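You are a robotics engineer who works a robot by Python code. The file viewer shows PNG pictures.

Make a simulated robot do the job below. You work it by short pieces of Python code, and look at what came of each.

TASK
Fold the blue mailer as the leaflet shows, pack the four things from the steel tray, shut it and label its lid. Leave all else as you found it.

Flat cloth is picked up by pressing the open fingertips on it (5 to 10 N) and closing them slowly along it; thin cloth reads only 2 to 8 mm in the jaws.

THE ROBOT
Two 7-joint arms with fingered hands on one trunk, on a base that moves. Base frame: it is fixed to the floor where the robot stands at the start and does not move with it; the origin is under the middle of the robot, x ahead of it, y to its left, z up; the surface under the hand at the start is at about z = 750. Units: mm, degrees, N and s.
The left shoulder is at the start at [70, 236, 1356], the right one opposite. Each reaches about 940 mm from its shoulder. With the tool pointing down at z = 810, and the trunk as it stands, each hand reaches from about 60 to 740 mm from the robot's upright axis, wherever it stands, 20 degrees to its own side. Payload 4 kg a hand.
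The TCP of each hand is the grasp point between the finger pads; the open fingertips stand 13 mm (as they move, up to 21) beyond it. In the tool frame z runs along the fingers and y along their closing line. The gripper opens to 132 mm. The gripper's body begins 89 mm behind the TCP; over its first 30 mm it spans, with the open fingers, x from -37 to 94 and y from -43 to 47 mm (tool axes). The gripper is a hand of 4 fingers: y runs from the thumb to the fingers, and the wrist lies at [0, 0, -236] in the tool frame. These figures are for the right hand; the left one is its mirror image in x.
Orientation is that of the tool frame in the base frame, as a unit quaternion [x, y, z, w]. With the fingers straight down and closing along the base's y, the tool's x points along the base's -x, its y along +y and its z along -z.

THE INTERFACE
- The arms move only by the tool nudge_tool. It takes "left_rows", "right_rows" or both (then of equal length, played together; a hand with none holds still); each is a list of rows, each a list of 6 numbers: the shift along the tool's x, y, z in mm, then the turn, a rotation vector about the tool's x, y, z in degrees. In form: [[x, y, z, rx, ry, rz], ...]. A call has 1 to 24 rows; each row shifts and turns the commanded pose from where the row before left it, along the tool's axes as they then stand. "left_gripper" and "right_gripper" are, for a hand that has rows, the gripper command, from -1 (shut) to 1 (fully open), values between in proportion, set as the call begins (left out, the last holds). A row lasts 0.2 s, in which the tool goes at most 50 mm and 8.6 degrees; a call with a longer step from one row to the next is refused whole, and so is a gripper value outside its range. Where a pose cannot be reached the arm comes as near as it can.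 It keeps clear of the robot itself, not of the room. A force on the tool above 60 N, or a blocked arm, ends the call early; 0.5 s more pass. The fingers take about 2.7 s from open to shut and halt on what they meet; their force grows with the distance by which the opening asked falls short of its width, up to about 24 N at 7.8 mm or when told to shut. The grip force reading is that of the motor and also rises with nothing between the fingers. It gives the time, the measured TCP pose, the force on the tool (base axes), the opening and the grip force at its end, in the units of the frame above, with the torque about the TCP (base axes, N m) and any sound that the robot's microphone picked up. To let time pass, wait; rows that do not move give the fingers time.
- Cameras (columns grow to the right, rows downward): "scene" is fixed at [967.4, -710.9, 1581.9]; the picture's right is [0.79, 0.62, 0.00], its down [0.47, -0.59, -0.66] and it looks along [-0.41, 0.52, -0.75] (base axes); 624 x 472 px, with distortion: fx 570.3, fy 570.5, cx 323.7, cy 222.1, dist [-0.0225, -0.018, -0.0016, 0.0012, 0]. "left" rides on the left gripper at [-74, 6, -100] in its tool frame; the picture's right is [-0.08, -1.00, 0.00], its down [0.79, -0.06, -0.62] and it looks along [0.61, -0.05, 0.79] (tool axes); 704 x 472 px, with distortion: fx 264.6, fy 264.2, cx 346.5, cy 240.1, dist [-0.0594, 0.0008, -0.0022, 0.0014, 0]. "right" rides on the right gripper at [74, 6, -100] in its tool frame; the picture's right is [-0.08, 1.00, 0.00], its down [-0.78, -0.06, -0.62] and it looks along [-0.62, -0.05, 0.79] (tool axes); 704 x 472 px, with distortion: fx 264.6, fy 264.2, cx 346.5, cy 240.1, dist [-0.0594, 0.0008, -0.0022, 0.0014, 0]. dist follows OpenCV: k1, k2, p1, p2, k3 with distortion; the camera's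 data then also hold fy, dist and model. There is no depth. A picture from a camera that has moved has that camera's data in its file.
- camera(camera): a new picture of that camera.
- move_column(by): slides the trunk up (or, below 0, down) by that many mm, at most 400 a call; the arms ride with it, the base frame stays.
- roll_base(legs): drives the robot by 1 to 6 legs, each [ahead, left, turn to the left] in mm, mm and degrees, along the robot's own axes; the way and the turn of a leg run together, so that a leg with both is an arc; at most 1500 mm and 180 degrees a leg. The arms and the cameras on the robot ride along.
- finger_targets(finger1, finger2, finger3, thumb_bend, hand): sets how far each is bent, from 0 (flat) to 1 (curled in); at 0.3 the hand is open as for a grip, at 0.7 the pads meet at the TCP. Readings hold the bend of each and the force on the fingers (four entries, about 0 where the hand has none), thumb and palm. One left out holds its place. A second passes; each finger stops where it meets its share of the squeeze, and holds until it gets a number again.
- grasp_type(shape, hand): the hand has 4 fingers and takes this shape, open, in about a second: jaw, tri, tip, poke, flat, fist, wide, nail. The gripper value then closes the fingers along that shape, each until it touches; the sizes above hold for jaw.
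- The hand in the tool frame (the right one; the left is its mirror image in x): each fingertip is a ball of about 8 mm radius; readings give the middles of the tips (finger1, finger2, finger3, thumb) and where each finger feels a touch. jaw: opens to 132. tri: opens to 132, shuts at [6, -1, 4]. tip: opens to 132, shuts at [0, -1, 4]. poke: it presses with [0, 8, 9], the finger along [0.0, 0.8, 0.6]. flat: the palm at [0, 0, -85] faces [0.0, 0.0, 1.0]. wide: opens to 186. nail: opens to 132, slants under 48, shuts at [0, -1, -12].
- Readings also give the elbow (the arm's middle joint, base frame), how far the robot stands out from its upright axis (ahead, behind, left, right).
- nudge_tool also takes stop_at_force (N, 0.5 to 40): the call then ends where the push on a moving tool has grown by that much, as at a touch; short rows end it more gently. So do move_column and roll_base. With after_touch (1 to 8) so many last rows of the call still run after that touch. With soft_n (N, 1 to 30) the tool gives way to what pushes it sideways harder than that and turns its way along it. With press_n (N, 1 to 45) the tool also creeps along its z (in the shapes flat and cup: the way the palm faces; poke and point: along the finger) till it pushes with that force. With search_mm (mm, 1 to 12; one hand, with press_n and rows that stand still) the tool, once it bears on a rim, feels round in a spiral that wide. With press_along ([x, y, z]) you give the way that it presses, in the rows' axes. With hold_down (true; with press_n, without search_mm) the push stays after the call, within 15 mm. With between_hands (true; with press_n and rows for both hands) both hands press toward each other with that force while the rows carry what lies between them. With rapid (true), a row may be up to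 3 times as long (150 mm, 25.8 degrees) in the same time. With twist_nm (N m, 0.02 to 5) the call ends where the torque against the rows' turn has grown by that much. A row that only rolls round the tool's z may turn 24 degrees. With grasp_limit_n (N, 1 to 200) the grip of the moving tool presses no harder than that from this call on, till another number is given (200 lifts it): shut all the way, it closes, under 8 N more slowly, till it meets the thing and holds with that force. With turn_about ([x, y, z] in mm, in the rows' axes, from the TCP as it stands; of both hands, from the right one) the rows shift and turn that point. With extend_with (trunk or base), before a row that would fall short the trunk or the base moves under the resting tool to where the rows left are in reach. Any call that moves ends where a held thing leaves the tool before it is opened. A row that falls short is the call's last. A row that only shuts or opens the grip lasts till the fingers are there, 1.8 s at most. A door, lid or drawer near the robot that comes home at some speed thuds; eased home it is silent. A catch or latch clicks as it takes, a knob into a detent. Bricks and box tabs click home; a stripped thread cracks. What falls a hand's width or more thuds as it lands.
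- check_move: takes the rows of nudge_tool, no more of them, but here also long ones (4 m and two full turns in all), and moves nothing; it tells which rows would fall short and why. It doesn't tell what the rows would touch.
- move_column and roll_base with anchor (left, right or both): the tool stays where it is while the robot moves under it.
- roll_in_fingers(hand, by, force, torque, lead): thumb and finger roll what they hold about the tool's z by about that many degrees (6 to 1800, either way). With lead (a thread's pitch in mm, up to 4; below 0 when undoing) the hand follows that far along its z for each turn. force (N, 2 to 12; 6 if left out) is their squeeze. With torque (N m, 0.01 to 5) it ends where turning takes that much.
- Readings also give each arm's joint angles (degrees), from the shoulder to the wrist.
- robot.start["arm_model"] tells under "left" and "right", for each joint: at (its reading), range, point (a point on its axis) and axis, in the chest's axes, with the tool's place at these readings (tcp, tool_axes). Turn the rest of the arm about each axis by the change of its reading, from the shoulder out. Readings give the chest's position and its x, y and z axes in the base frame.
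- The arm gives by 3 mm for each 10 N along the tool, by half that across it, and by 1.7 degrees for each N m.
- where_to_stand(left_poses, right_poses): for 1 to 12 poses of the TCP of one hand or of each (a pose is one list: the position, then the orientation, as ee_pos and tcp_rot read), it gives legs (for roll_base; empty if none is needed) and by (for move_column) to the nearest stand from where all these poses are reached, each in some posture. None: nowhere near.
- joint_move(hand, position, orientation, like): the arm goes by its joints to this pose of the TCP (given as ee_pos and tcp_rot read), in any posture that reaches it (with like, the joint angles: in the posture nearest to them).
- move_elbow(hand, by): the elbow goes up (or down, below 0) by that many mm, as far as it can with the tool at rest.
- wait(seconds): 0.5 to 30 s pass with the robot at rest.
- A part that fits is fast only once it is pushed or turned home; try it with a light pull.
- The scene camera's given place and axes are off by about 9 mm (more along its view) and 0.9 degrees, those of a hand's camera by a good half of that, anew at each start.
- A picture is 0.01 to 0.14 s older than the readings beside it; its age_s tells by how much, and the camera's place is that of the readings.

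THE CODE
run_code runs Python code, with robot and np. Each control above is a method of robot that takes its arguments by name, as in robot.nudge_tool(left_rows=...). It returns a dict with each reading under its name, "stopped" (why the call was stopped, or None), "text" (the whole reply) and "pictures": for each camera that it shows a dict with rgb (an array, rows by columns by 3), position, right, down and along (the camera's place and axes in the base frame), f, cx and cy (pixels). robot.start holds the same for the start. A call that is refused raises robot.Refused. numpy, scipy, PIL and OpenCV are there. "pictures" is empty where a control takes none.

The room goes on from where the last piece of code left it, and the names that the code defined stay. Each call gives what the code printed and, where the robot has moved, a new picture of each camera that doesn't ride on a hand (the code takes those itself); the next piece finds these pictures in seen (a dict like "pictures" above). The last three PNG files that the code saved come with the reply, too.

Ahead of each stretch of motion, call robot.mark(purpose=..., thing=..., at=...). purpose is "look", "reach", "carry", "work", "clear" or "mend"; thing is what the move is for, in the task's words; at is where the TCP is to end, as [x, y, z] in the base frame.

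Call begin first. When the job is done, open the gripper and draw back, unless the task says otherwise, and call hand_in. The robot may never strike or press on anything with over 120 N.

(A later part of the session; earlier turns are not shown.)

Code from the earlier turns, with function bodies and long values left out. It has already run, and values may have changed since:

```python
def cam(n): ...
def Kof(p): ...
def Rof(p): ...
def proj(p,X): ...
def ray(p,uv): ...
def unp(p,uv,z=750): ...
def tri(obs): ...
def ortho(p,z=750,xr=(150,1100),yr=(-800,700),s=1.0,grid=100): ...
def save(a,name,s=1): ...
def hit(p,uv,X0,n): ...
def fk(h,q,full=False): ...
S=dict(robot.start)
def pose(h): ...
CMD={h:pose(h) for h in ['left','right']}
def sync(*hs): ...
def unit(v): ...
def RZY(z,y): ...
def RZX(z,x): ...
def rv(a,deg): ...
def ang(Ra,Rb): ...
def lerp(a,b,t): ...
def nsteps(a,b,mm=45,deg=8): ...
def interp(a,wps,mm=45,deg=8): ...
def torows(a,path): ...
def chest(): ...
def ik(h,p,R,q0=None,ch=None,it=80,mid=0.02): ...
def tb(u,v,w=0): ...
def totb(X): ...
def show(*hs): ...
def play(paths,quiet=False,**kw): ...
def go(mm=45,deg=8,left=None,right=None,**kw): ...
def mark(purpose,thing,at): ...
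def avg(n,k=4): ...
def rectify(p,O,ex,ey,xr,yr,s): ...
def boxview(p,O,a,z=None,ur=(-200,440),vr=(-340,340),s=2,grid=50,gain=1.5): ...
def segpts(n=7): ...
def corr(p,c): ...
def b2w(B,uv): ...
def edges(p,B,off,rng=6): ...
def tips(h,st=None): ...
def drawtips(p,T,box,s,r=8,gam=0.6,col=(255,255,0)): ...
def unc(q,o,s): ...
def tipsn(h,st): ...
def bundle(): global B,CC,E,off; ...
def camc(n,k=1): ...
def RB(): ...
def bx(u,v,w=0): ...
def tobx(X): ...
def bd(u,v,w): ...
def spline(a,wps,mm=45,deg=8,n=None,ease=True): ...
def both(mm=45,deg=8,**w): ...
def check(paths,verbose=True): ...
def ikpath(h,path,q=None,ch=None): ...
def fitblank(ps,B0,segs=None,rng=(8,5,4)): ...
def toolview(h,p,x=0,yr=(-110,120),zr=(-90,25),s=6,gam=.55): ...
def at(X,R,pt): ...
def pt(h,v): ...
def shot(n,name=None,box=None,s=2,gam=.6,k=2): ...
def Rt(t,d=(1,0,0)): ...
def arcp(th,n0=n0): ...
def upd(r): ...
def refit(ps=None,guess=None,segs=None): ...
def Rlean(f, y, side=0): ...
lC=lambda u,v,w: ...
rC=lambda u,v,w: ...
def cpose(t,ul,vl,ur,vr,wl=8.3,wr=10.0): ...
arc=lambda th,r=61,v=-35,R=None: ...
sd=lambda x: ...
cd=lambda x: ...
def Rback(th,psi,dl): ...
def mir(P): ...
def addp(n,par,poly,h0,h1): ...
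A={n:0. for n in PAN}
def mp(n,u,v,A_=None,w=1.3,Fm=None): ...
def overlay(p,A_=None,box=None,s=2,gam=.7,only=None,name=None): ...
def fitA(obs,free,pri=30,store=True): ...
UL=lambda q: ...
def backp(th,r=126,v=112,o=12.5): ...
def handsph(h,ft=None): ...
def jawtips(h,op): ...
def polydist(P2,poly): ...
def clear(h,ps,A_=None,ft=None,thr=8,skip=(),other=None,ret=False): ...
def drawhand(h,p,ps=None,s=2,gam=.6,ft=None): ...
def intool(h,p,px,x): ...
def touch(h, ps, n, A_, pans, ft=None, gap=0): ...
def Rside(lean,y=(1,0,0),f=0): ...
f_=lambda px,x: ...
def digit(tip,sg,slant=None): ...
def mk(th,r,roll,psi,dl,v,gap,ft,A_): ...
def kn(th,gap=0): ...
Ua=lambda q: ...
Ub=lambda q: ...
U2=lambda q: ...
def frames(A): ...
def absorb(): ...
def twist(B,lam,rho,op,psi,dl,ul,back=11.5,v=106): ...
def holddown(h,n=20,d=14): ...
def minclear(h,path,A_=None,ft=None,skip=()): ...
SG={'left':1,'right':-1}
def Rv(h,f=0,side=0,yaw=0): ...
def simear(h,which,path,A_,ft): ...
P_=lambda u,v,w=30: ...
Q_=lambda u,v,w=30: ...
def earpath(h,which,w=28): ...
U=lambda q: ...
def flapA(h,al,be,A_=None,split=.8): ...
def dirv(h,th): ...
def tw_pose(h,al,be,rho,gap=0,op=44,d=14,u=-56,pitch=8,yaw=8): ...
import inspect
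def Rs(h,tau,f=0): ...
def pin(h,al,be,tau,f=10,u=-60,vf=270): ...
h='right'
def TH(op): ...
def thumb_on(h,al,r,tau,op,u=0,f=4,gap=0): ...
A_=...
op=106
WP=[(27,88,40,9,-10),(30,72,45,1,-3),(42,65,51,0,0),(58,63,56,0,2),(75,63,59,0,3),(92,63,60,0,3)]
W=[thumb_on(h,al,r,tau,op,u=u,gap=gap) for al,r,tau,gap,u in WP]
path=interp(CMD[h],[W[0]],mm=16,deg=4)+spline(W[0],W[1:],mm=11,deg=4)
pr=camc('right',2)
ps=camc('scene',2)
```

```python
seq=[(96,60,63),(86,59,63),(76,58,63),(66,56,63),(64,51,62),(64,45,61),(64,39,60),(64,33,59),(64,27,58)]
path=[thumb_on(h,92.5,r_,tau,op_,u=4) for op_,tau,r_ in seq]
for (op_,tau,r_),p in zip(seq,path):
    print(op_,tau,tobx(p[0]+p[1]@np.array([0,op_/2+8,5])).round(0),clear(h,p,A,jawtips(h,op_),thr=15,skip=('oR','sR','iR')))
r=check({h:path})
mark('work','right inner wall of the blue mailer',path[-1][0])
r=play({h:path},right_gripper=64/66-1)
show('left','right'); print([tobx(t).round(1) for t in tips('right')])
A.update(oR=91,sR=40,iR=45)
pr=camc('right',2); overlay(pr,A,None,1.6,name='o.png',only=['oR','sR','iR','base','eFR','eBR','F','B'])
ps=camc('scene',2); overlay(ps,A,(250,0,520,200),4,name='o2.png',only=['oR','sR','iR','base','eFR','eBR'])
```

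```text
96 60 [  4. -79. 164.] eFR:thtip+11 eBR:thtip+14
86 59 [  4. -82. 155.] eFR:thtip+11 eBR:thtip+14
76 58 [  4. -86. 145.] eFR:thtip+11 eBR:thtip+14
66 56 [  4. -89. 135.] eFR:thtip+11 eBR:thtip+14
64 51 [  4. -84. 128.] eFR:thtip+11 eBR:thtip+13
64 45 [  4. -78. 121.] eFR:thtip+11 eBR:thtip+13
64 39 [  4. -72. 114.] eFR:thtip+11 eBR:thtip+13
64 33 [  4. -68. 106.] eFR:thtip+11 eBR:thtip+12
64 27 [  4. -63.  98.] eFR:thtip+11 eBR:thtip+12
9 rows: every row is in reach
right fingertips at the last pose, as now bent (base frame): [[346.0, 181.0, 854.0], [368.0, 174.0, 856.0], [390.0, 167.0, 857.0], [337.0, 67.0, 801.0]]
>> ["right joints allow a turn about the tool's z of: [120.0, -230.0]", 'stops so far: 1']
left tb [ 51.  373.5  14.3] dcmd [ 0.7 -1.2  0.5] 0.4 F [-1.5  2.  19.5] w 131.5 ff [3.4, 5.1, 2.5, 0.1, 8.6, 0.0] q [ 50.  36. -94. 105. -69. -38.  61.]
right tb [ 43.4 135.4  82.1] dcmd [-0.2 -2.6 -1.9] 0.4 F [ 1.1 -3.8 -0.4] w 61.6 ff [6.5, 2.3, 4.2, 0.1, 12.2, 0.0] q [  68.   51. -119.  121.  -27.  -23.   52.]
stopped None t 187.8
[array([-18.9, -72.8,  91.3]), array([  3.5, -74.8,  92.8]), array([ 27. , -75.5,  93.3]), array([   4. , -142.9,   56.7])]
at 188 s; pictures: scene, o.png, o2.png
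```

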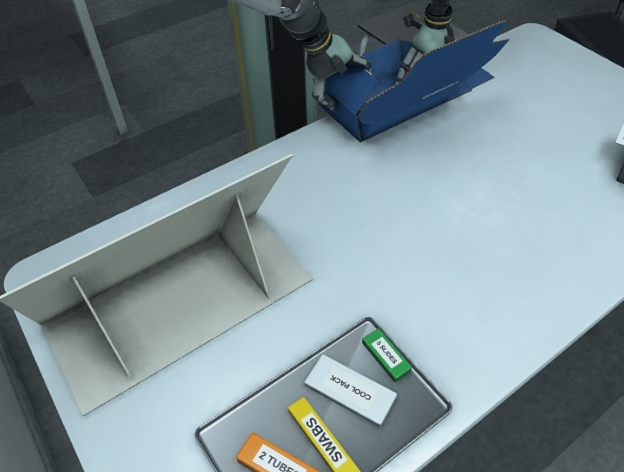

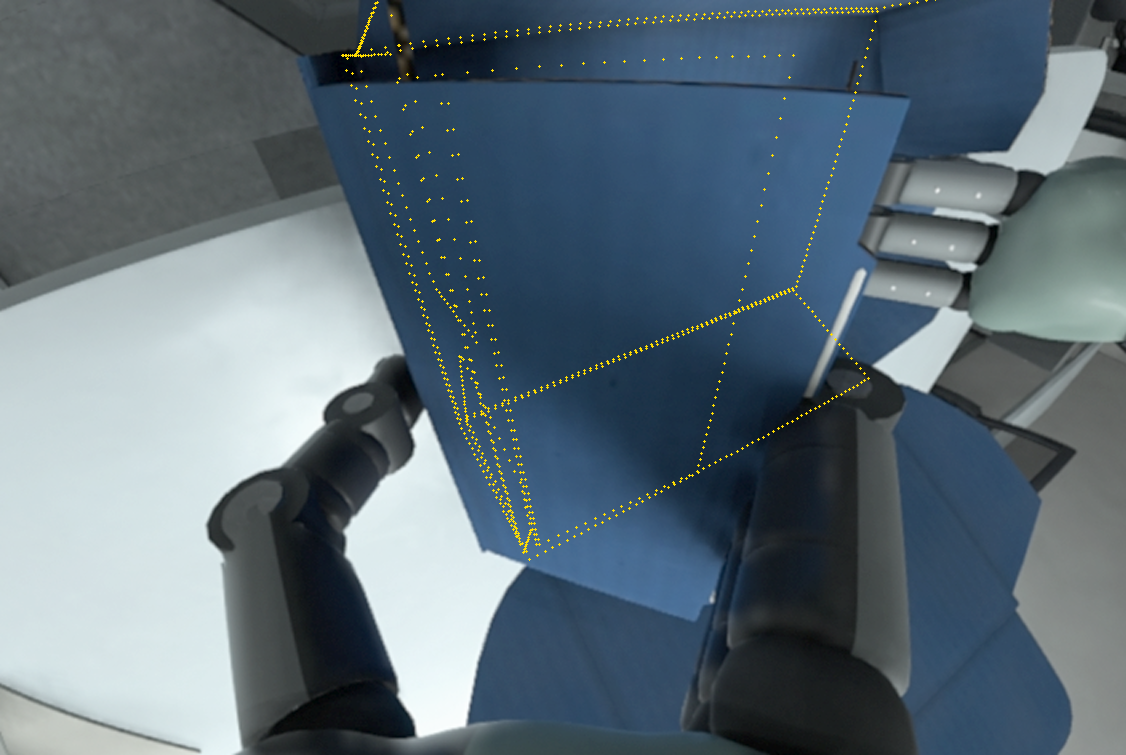

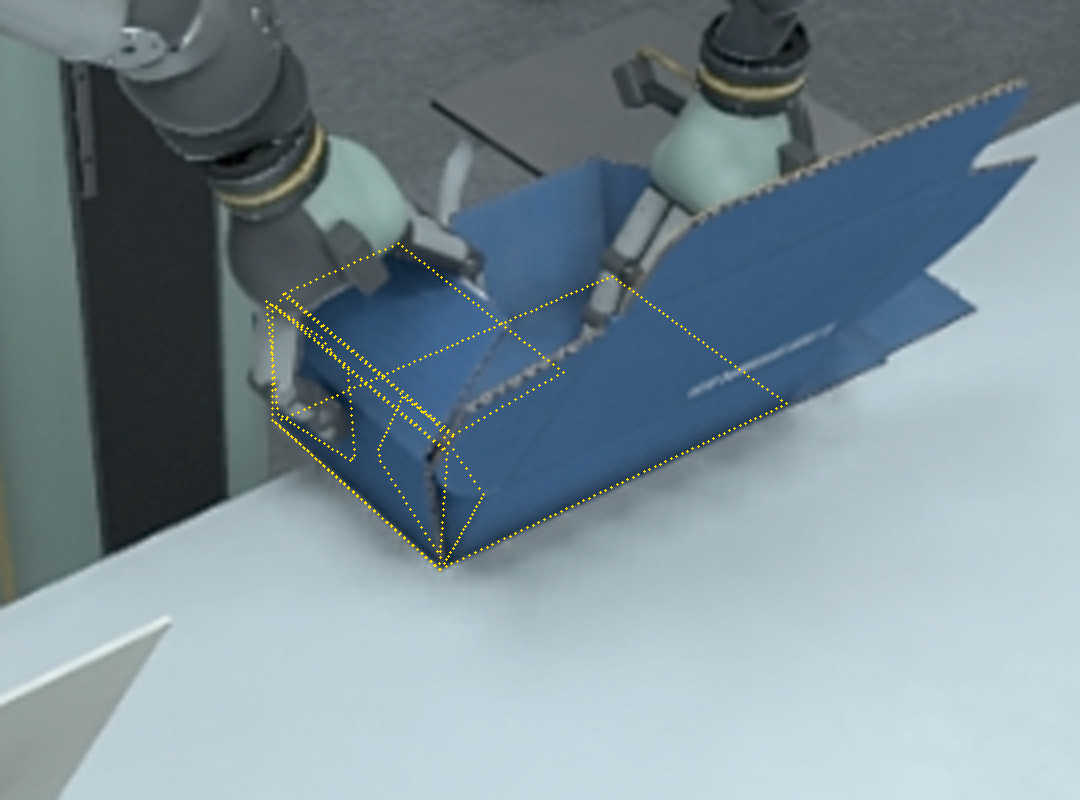

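```python
print(S['right_bend'],S['right_fingertips'],S.get('right_touch')); print(r['text'][-1500:])
save(np.clip((pr['rgb']/255.)**.6*255,0,255).astype(np.uint8),'r.png',1.6)
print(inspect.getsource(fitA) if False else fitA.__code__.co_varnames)
```

```text
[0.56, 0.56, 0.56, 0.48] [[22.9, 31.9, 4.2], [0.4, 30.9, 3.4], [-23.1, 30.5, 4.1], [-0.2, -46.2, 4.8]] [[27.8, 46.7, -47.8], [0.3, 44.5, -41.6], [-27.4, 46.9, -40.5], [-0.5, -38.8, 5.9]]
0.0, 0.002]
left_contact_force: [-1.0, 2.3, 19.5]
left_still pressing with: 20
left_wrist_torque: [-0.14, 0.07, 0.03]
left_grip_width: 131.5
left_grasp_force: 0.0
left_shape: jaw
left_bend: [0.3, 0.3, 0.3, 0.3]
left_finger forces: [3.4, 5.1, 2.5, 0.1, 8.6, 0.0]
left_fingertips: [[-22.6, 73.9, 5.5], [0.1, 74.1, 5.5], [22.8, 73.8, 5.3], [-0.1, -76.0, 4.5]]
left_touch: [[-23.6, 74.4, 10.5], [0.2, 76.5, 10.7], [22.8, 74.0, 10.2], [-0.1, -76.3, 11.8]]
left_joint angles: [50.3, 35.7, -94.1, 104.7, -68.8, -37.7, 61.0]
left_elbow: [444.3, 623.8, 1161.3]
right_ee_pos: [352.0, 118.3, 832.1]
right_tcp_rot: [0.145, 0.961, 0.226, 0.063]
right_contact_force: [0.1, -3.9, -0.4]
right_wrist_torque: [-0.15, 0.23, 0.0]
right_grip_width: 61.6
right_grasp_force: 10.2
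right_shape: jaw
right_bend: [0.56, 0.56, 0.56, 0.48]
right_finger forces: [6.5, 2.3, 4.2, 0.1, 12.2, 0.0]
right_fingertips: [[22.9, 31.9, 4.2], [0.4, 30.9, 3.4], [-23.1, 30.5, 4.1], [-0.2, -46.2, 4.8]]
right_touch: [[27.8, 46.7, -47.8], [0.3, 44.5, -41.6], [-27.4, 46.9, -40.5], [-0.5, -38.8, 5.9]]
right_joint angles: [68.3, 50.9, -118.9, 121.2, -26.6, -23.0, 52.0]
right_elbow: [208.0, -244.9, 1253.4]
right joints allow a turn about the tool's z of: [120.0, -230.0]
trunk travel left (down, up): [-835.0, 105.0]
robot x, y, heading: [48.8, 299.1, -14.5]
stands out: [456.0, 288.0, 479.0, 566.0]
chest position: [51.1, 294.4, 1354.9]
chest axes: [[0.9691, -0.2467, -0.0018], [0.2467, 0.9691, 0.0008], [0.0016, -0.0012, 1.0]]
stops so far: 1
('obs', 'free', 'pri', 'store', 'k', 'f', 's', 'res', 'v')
at 188 s; pictures: r.png
```

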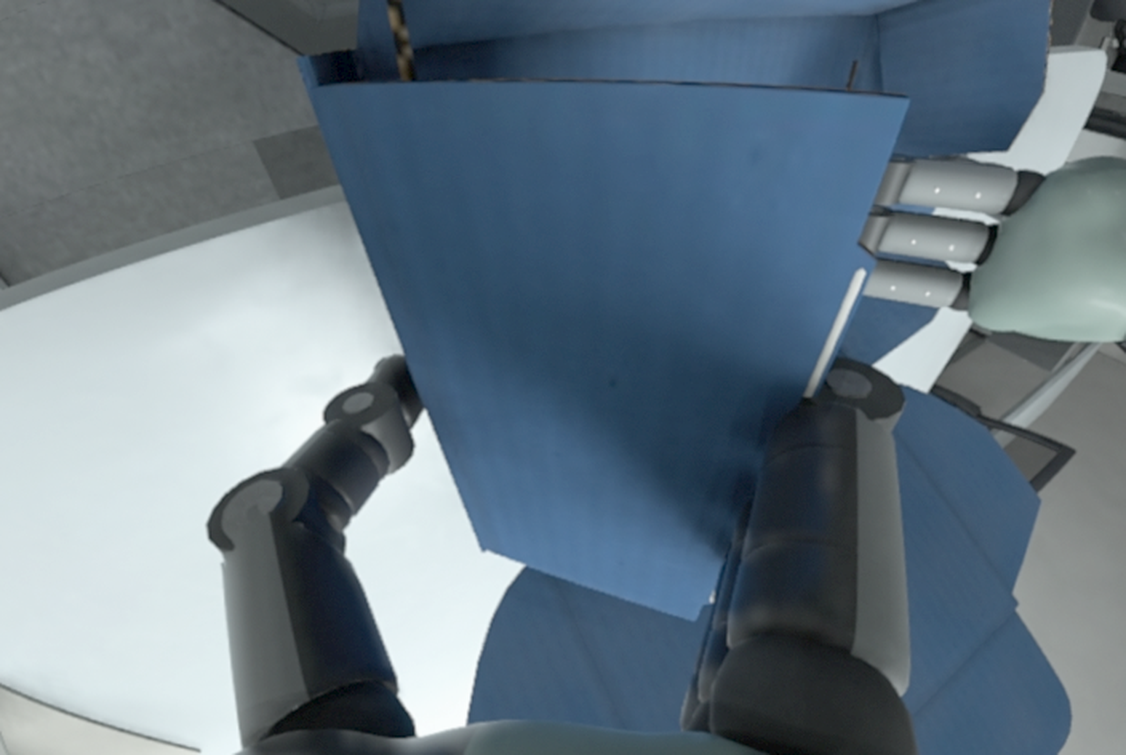

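```python
THa=(0,-46.2,4.8)
def thumb_at(h,al,r,tau,tp,u=4,f=4,gap=0):
    s=SG[h]; d=np.array([s*cd(al),sd(al)]); n=np.array([s*sd(al),-cd(al)])
    c=np.array([s*126.7,2.7])+r*d+(12.7+gap)*n
    return at(bx(u,c[0],c[1]),Rs(h,tau,f),tp)
mark('mend','right inner wall of the blue mailer',thumb_at(h,92,63,60,THa)[0])
r=robot.finger_targets(finger1=.3,finger2=.3,finger3=.3,hand='right'); upd(r)
show('right'); print(S['right_bend'],S['right_fingertips'])
sync('right'); THa=tuple(S['right_fingertips'][3])
path=interp(CMD[h],[thumb_at(h,92.5,63,60,THa)],mm=20,deg=6.7)
r=play({h:path})
show('left','right'); print([tobx(t).round(1) for t in tips('right')],S['right_bend'])
A.update(oR=91,sR=30,iR=12)
pr=camc('right',2); overlay(pr,A,None,1.6,name='o.png',only=['oR','sR','iR','base','eFR','eBR','F','B'])
ps=camc('scene',2); overlay(ps,A,(250,0,520,200),4,name='o2.png',only=['oR','sR','iR','base','eFR','eBR'])
```

```text
right tb [ 43.8 136.   82.8] dcmd [ 0.3 -2.  -1.2] 0.2 F [ 0.2 -2.  -2. ] w 96.5 ff [0.1, 0.0, 0.0, 0.0, 1.5, 0.0] q [  68.   51. -119.  121.  -26.  -23.   51.]
stopped None t 189.3
[0.37, 0.37, 0.37, 0.44] [[22.8, 62.3, 5.8], [0.2, 62.6, 7.4], [-22.5, 61.9, 6.4], [-0.3, -47.6, 4.1]]
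>> ["right joints allow a turn about the tool's z of: [140.0, -210.0]", 'stops so far: 1']
left tb [ 50.9 373.4  14.5] dcmd [ 0.6 -1.3  0.7] 0.3 F [-0.3  1.9 19.3] w 131.0 ff [6.5, 3.5, 1.8, 0.0, 8.1, 0.1] q [ 50.  36. -94. 104. -68. -37.  61.]
right tb [ 44.4 123.1 108.2] dcmd [ 1.6  0.2 -1.5] 0.3 F [ 0.7 -2.2 -0.4] w 108.8 ff [0.0, 0.0, 0.0, 0.0, 2.3, 0.0] q [  57.   64. -119.  110.    2.   17.   33.]
stopped None t 190.9
[array([-18.2, -73.6, 167.9]), array([  5.2, -75.5, 168.3]), array([ 28.1, -76.2, 170.5]), array([   5.8, -136. ,   64.6])] [0.31, 0.31, 0.3, 0.41]
at 191 s; pictures: scene, o.png, o2.png
```

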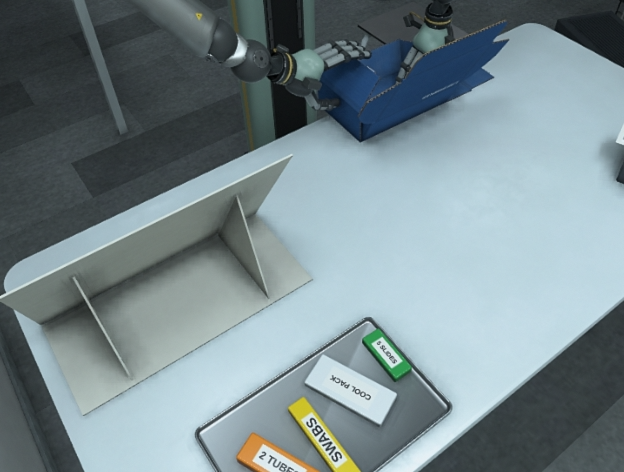

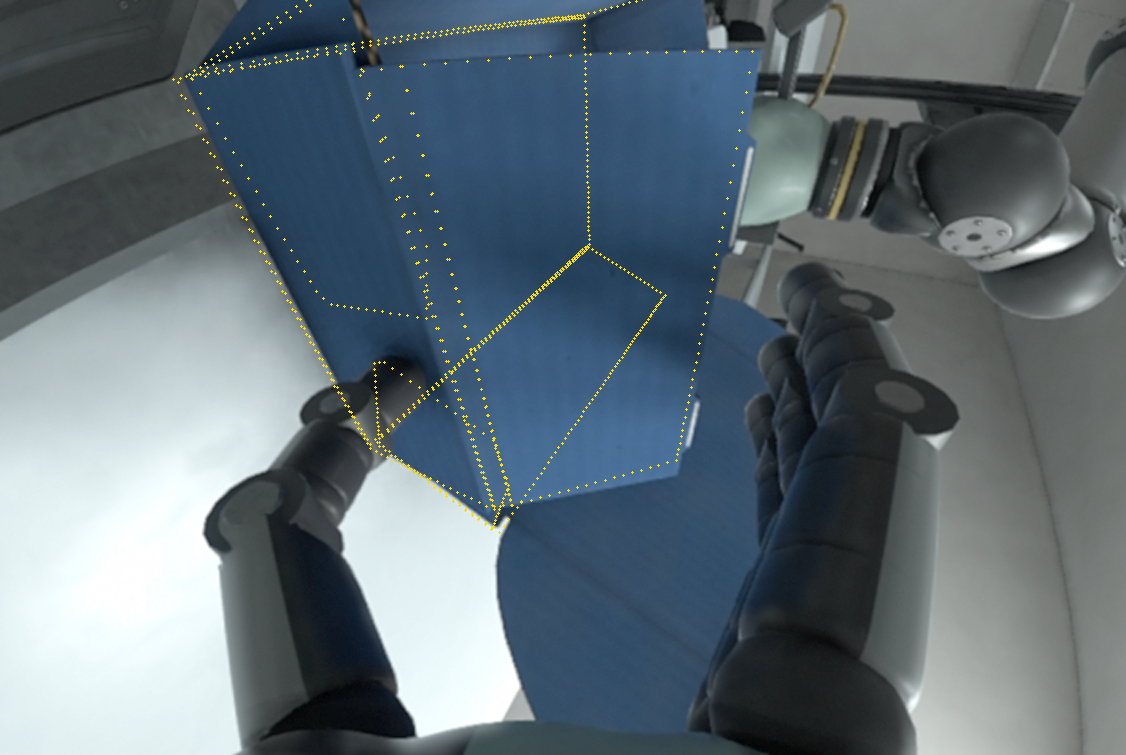

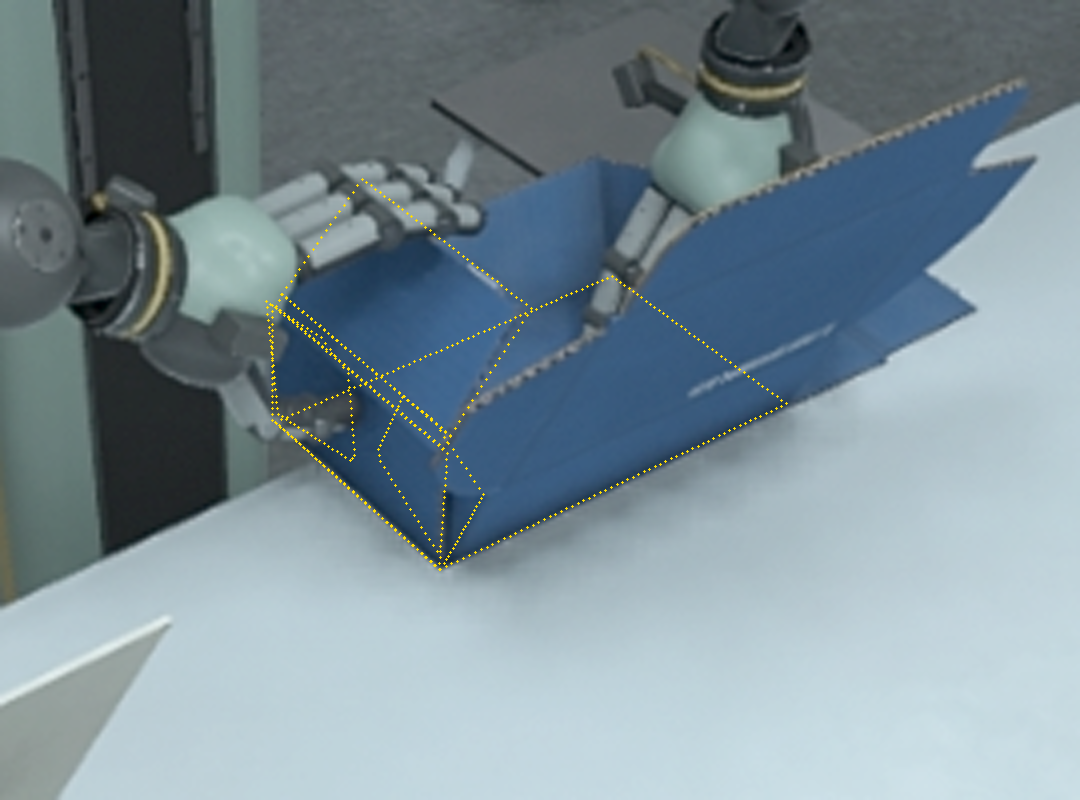

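```python
mark('work','right inner wall of the blue mailer',CMD[h][0])
r=robot.finger_targets(finger1=.575,finger2=.575,finger3=.575,hand='right'); upd(r)
show('right'); print(S['right_bend'],S['right_fingertips'])
import time; time.sleep(1.0)
pr=camc('right',1); overlay(pr,A,None,1.6,name='o.png',only=['oR','sR','iR'])
r=robot.camera(camera='right'); print(r.keys()); print(r.get('right_bend'),r.get('right_fingertips'),r.get('right_finger forces'))
```

```text
right tb [ 44.1 123.5 108.7] dcmd [ 1.4  0.6 -1. ] 0.3 F [ 0.9 -2.2  1.6] w 67.5 ff [0.6, 0.1, 0.0, 0.1, 1.2, 0.0] q [  57.   64. -119.  110.    2.   17.   34.]
stopped None t 192.2
[0.54, 0.5, 0.5, 0.47] [[23.1, 31.9, 9.9], [-0.7, 39.1, 9.3], [-22.6, 39.0, 8.6], [-0.4, -47.4, 4.1]]
dict_keys(['stopped', 'text', 'taken', 'pictures'])
None None None
at 192 s; pictures: scene, o.png
```

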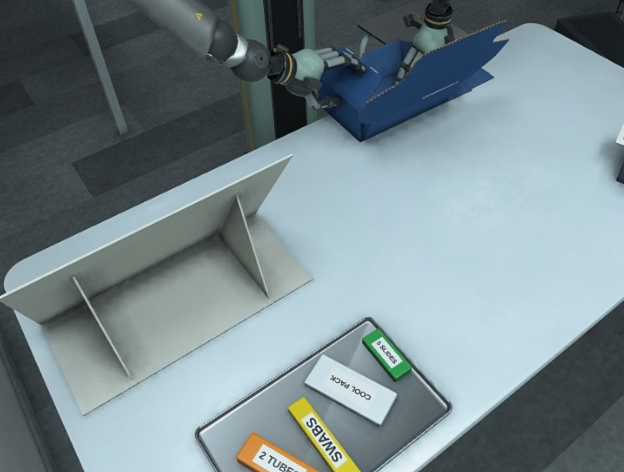

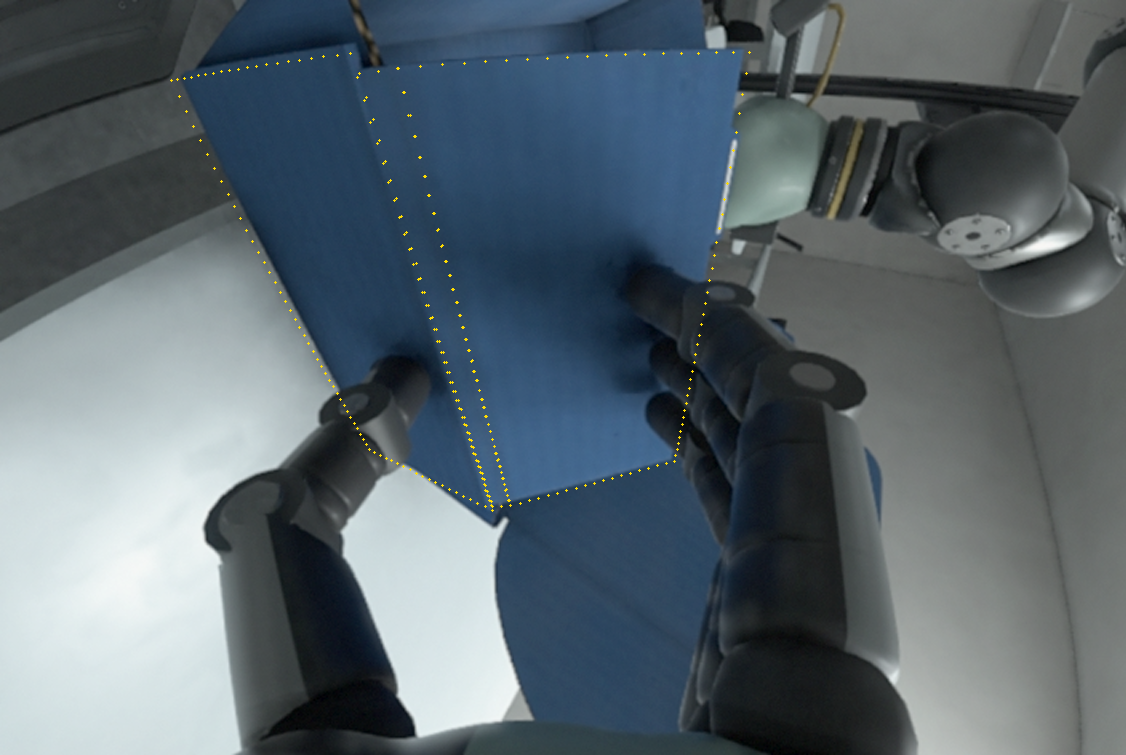

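```python
r=robot.wait(seconds=0.5); upd(r)
show('right'); print(S['right_bend'],S['right_fingertips'],S['right_touch']); print([tobx(t).round(1) for t in tips('right')])
pr=camc('right',1); overlay(pr,A,None,1.6,name='o.png',only=['oR','sR','iR'])
```

```text
right tb [ 44.1 123.4 108.5] dcmd [ 1.3  0.5 -1.2] 0.3 F [ 0.5 -1.6  1. ] w 66.0 ff [0.9, 0.0, 0.1, 0.0, 1.2, 0.0] q [  57.   64. -119.  110.    2.   17.   34.]
stopped None t 192.7
[0.55, 0.56, 0.56, 0.48] [[22.9, 31.3, 9.0], [0.1, 30.7, 5.8], [-22.5, 30.0, 5.8], [-0.4, -47.4, 4.1]] [[28.1, 31.8, 17.4], None, None, [-0.1, -41.6, 11.4]]
[array([-17.6, -91. , 130.1]), array([  4.9, -95.5, 132. ]), array([ 27.5, -97.3, 132.3]), array([   5.5, -135.9,   65.2])]
at 193 s; pictures: scene, o.png
```

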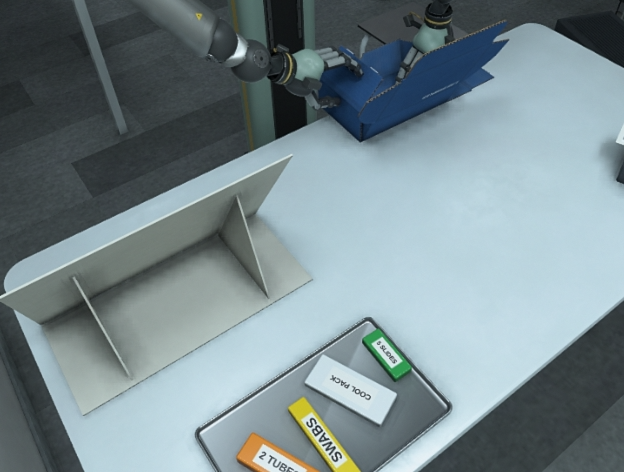

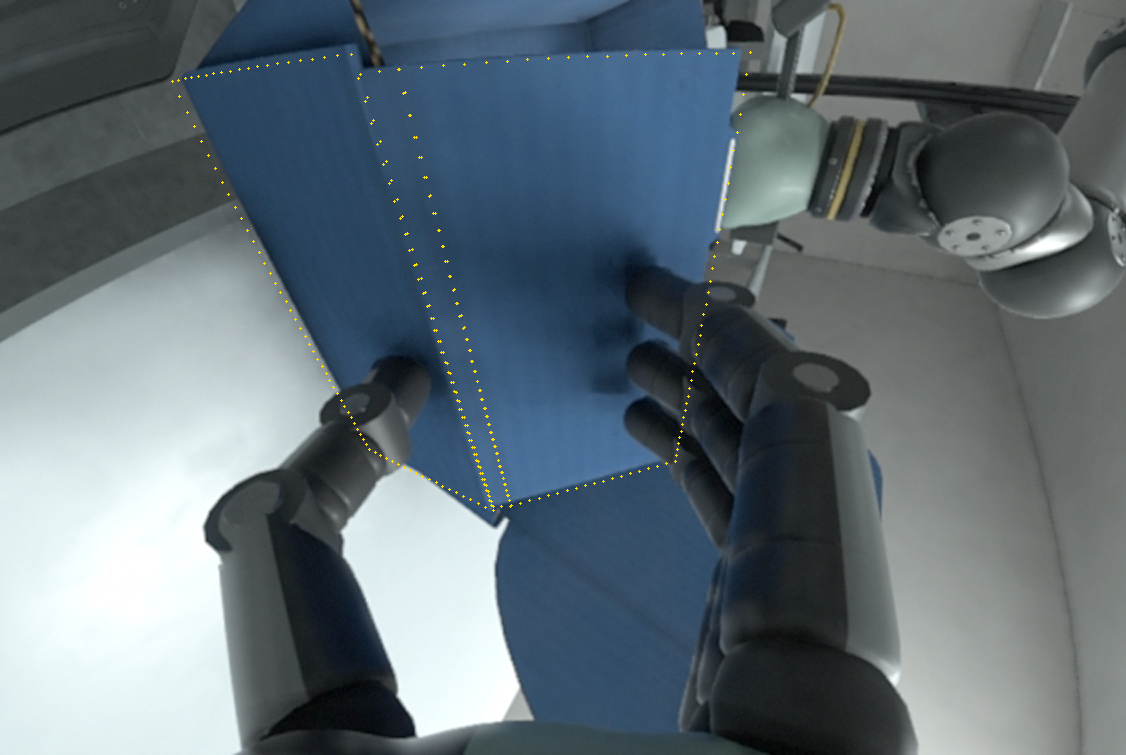

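```python
sync('right'); THa=(0,-47.4,4.1)
path=interp(CMD[h],[thumb_at(h,92,62,44,THa),thumb_at(h,91.5,61,27,THa)],mm=20,deg=5.6)
mark('work','right inner wall of the blue mailer',path[-1][0])
r=play({h:path})
show('left','right'); print([tobx(t).round(1) for t in tips('right')],S['right_bend'])
A.update(oR=91,sR=40,iR=45)
pr=camc('right',2); overlay(pr,A,None,1.6,name='o.png',only=['oR','sR','iR','base','eFR','eBR','F','B'])
ps=camc('scene',2); overlay(ps,A,(250,0,520,200),4,name='o2.png',only=['oR','sR','iR','lid','tuck','B'])
pl=camc('left',2); overlay(pl,A,None,1.6,name='o3.png',only=['eBL','eFL','B','base'])
```

```text
>> ["right joints allow a turn about the tool's z of: [130.0, -210.0]", 'stops so far: 1', 'stopped in row 5 (right hand): the held thing left the tool; the commanded pose is now the measured one']
left tb [ 51.  373.5  14.6] dcmd [ 0.7 -1.2  0.8] 0.2 F [-1.1  1.7 20.6] w 131.6 ff [4.0, 3.4, 3.9, 0.0, 9.2, 0.1] q [ 50.  36. -94. 105. -68. -38.  61.]
right tb [ 42.1 133.4 101.5] dcmd [0. 0. 0.] 0.0 F [ 0.2 -0.7  1. ] w 63.5 ff [1.2, 0.0, 0.0, 0.1, 0.2, 0.0] q [  65.   60. -120.  120.  -11.   -6.   39.]
stopped stopped in row 5 (right hand): the held thing left the tool; the commanded pose is now the measured one t 194.1
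[array([-19.4, -77.8, 113.2]), array([  3.3, -79.7, 117.7]), array([ 25.9, -82.4, 118. ]), array([   3.3, -136.5,   67. ])] [0.56, 0.56, 0.57, 0.48]
at 194 s; pictures: scene, o.png, o2.png, o3.png
```

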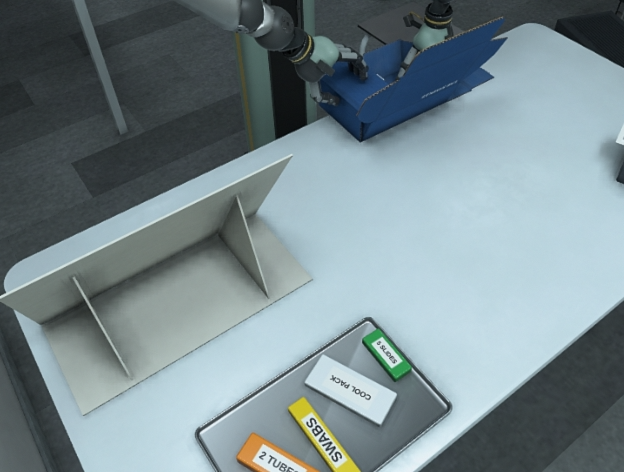

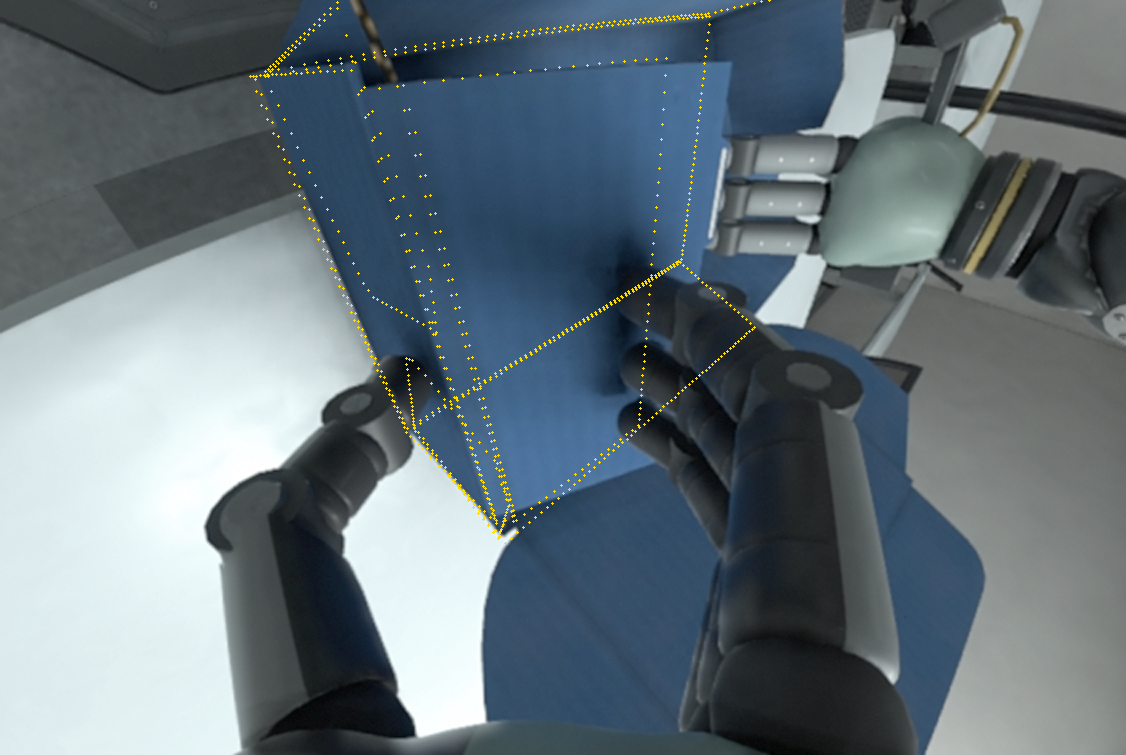

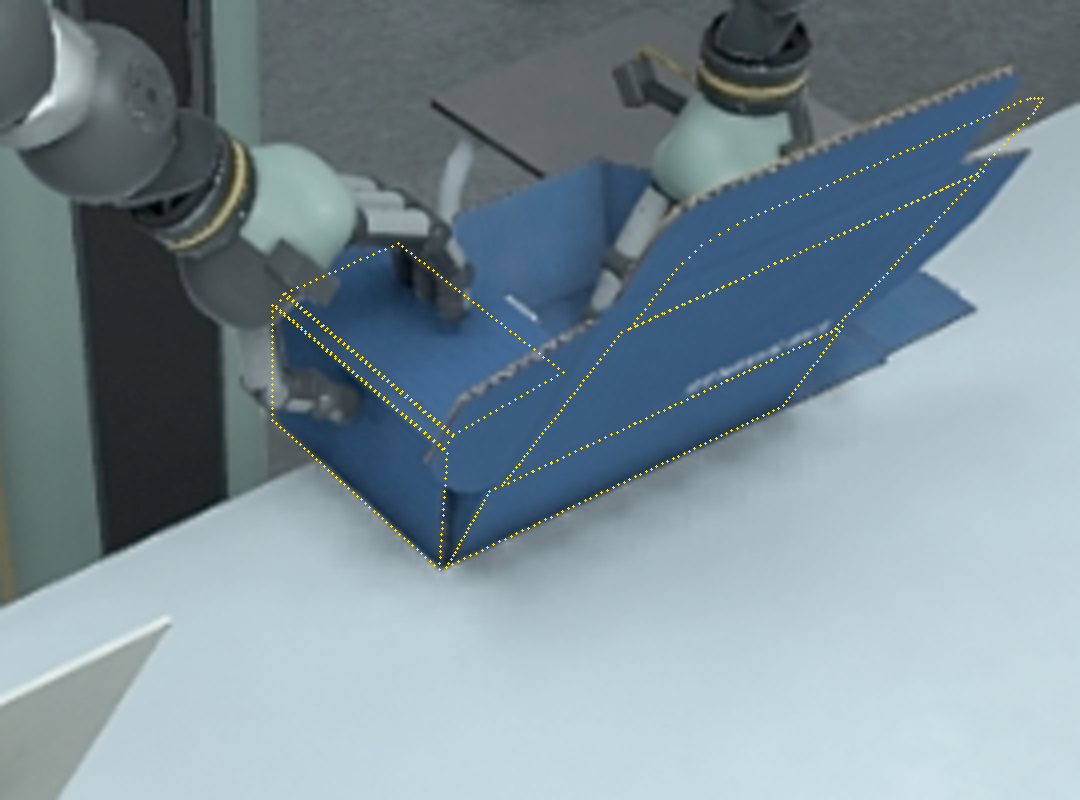

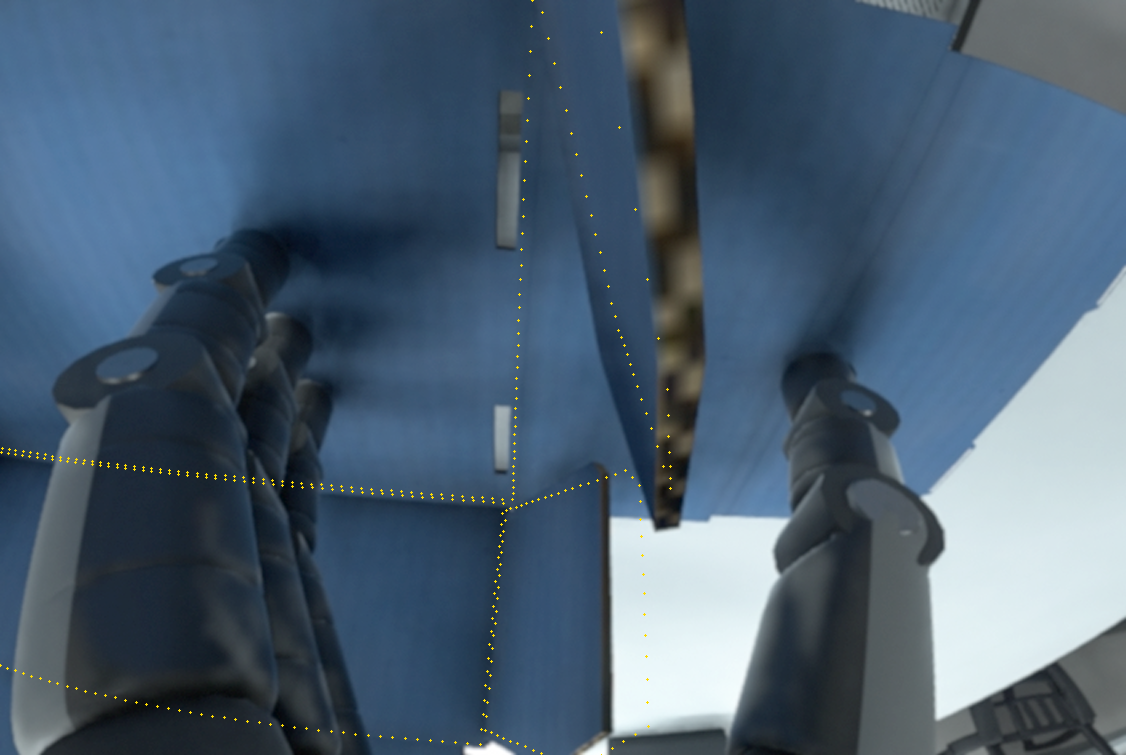

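```python
path=interp(CMD[h],[thumb_at(h,92,61,27,THa),thumb_at(h,91.5,55,6,THa)],mm=20,deg=5.6)
r=play({h:path})
show('left','right'); print([tobx(t).round(1) for t in tips('right')],S['right_bend'])
A.update(oR=91,sR=60,iR=55,B=78)
pr=camc('right',2); overlay(pr,A,None,1.6,name='o.png',only=['oR','sR','iR','base','eFR','eBR','F','B'])
ps=camc('scene',2); overlay(ps,A,(250,0,520,200),4,name='o2.png',only=['oR','sR','iR','lid','tuck','B'])
```

```text
>> ["right joints allow a turn about the tool's z of: [90.0, -260.0]", 'stops so far: 2, the hardest at 61 N', 'stopped in row 7 (right hand): the force on the tool passed its limit at 61 N (the readings are from after the stop); the commanded pose is now the measured one']
left tb [ 52.  372.6  15.1] dcmd [ 1.7 -2.1  1.3] 0.4 F [-2.   0.8  4.9] w 130.1 ff [0.9, 1.1, 0.9, 0.0, 2.3, 0.0] q [ 50.  36. -94. 105. -69. -37.  61.]
right tb [ 46.9 156.6  93.8] dcmd [0. 0. 0.] 0.0 F [ 0.1 -3.1 11.1] w 61.3 ff [11.6, 0.0, 0.1, 0.1, 1.0, 0.1] q [  75.   32. -116.  120.  -54.  -28.   82.]
stopped stopped in row 7 (right hand): the force on the tool passed its limit at 61 N (the readings are from after the stop); the commanded pose is now the measured one t 196.3
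[array([-16.1, -56.1,  90.7]), array([  6.6, -51.1,  93.6]), array([ 29.9, -53.7,  94.3]), array([   7.1, -126.9,   81.1])] [0.58, 0.56, 0.57, 0.48]
at 196 s; hardest force stop 61 N; pictures: scene, o.png, o2.png
```

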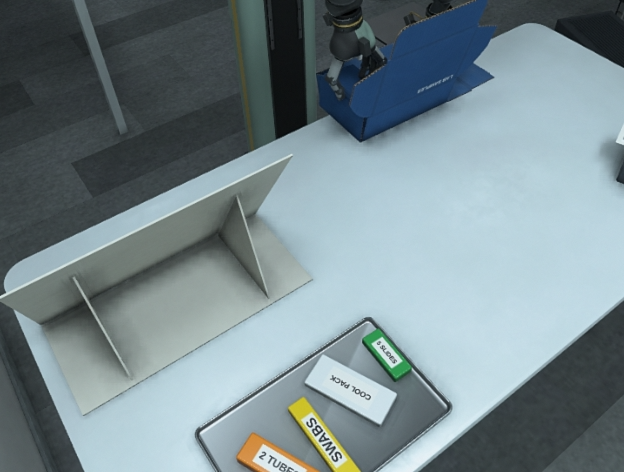

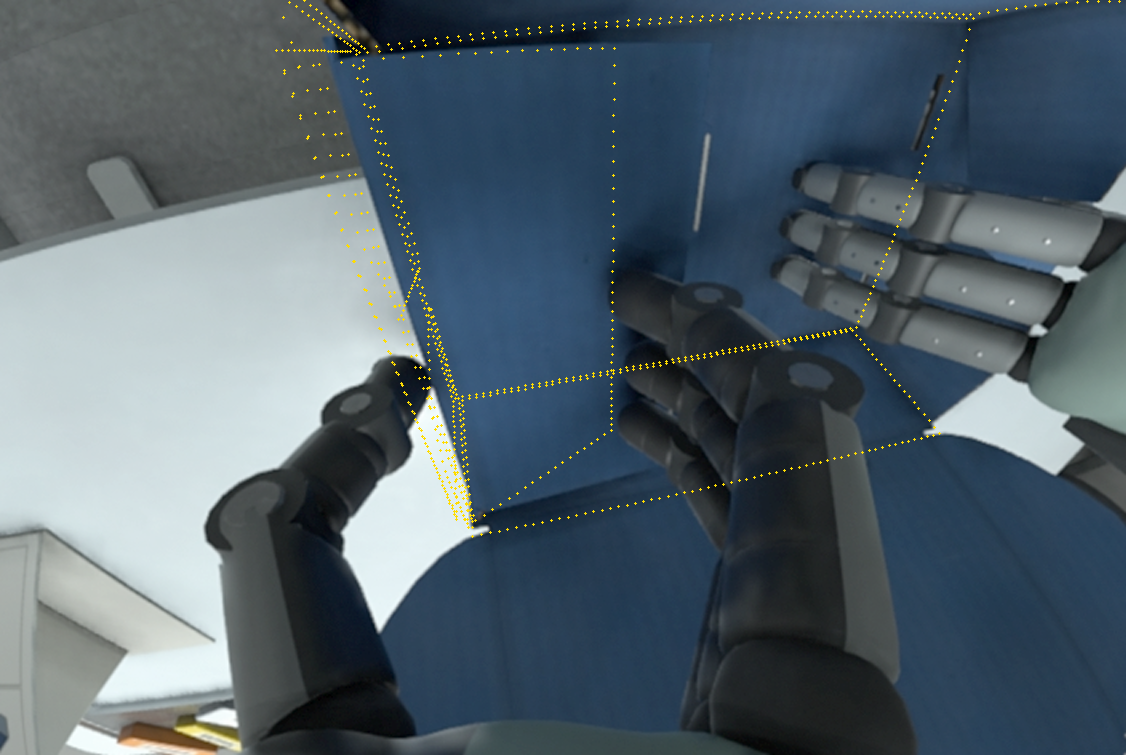

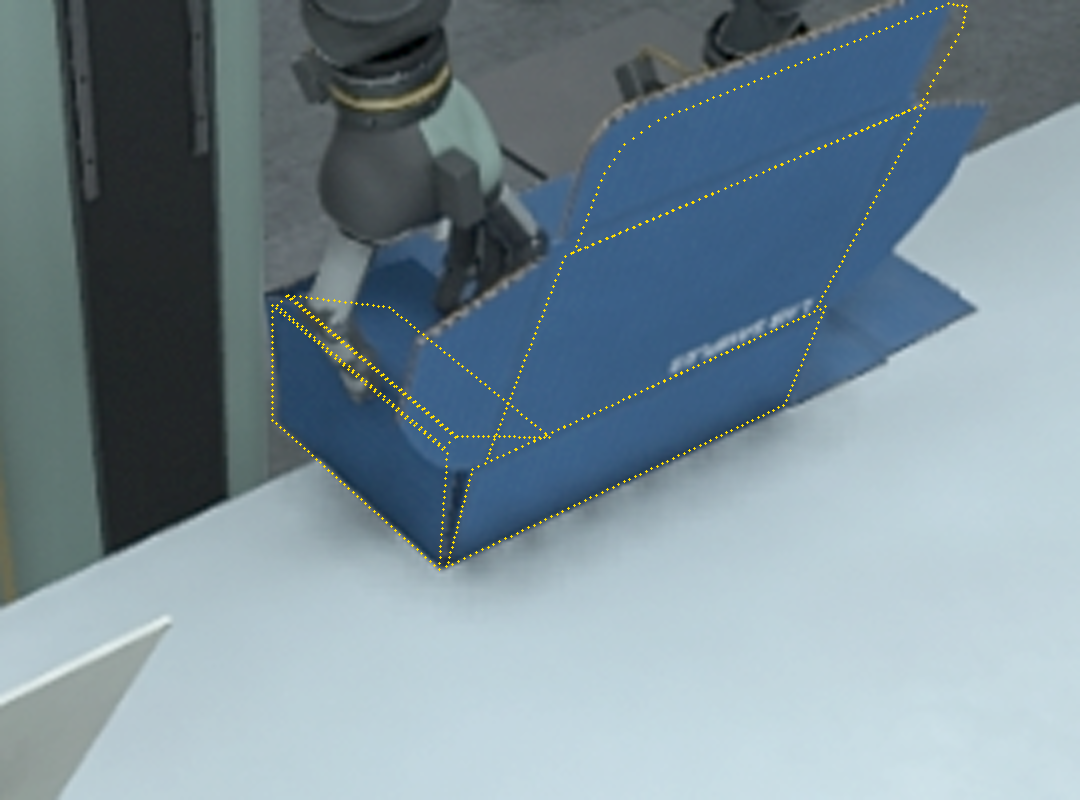

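```python
print(r['text'][-1800:][:900])
pl=shot('left','l.png',s=1.6,gam=.5); pr=shot('right','r.png',box=(150,0,500,200),s=3.4,gam=.45,k=3)
ps=camc('scene',3); save(np.clip((ps['rgb'][40:160,300:420]/255.)**.6*255,0,255).astype(np.uint8),'s.png',8)
```

```text
clock: 196.3
left_ee_pos: [419.5, 345.8, 765.1]
left_tcp_rot: [0.99, -0.139, 0.0, 0.002]
left_contact_force: [-1.7, 1.3, 4.9]
left_wrist_torque: [-0.02, 0.05, -0.07]
left_grip_width: 130.1
left_grasp_force: 0.1
left_shape: jaw
left_bend: [0.3, 0.3, 0.3, 0.31]
left_finger forces: [0.9, 1.1, 0.9, 0.0, 2.3, 0.0]
left_fingertips: [[-23.2, 72.1, 6.1], [-0.2, 73.4, 6.0], [23.0, 72.7, 5.8], [-0.3, -73.9, 3.9]]
left_touch: [[-23.0, 73.5, 12.6], [0.2, 74.1, 13.4], [23.8, 72.8, 12.7], [0.4, -73.7, 12.0]]
left_joint angles: [50.5, 35.8, -93.8, 105.1, -69.4, -37.4, 61.4]
left_elbow: [442.5, 621.0, 1160.1]
right_ee_pos: [360.7, 137.9, 843.8]
right_tcp_rot: [0.143, 0.985, 0.089, 0.027]
right_contact_force: [-0.7, -3.0, 11.1]
right_wrist_torque: [0.4, 0.19, -0.02]
right_grip_width: 61.3
right_grasp_force: 6.4
right_shape: fingers
right_bend: [0.58, 0.56, 0.57, 0.48]
right_finger forces: [11.6, 0.0, 0.1
at 196 s; pictures: l.png, r.png, s.png
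```

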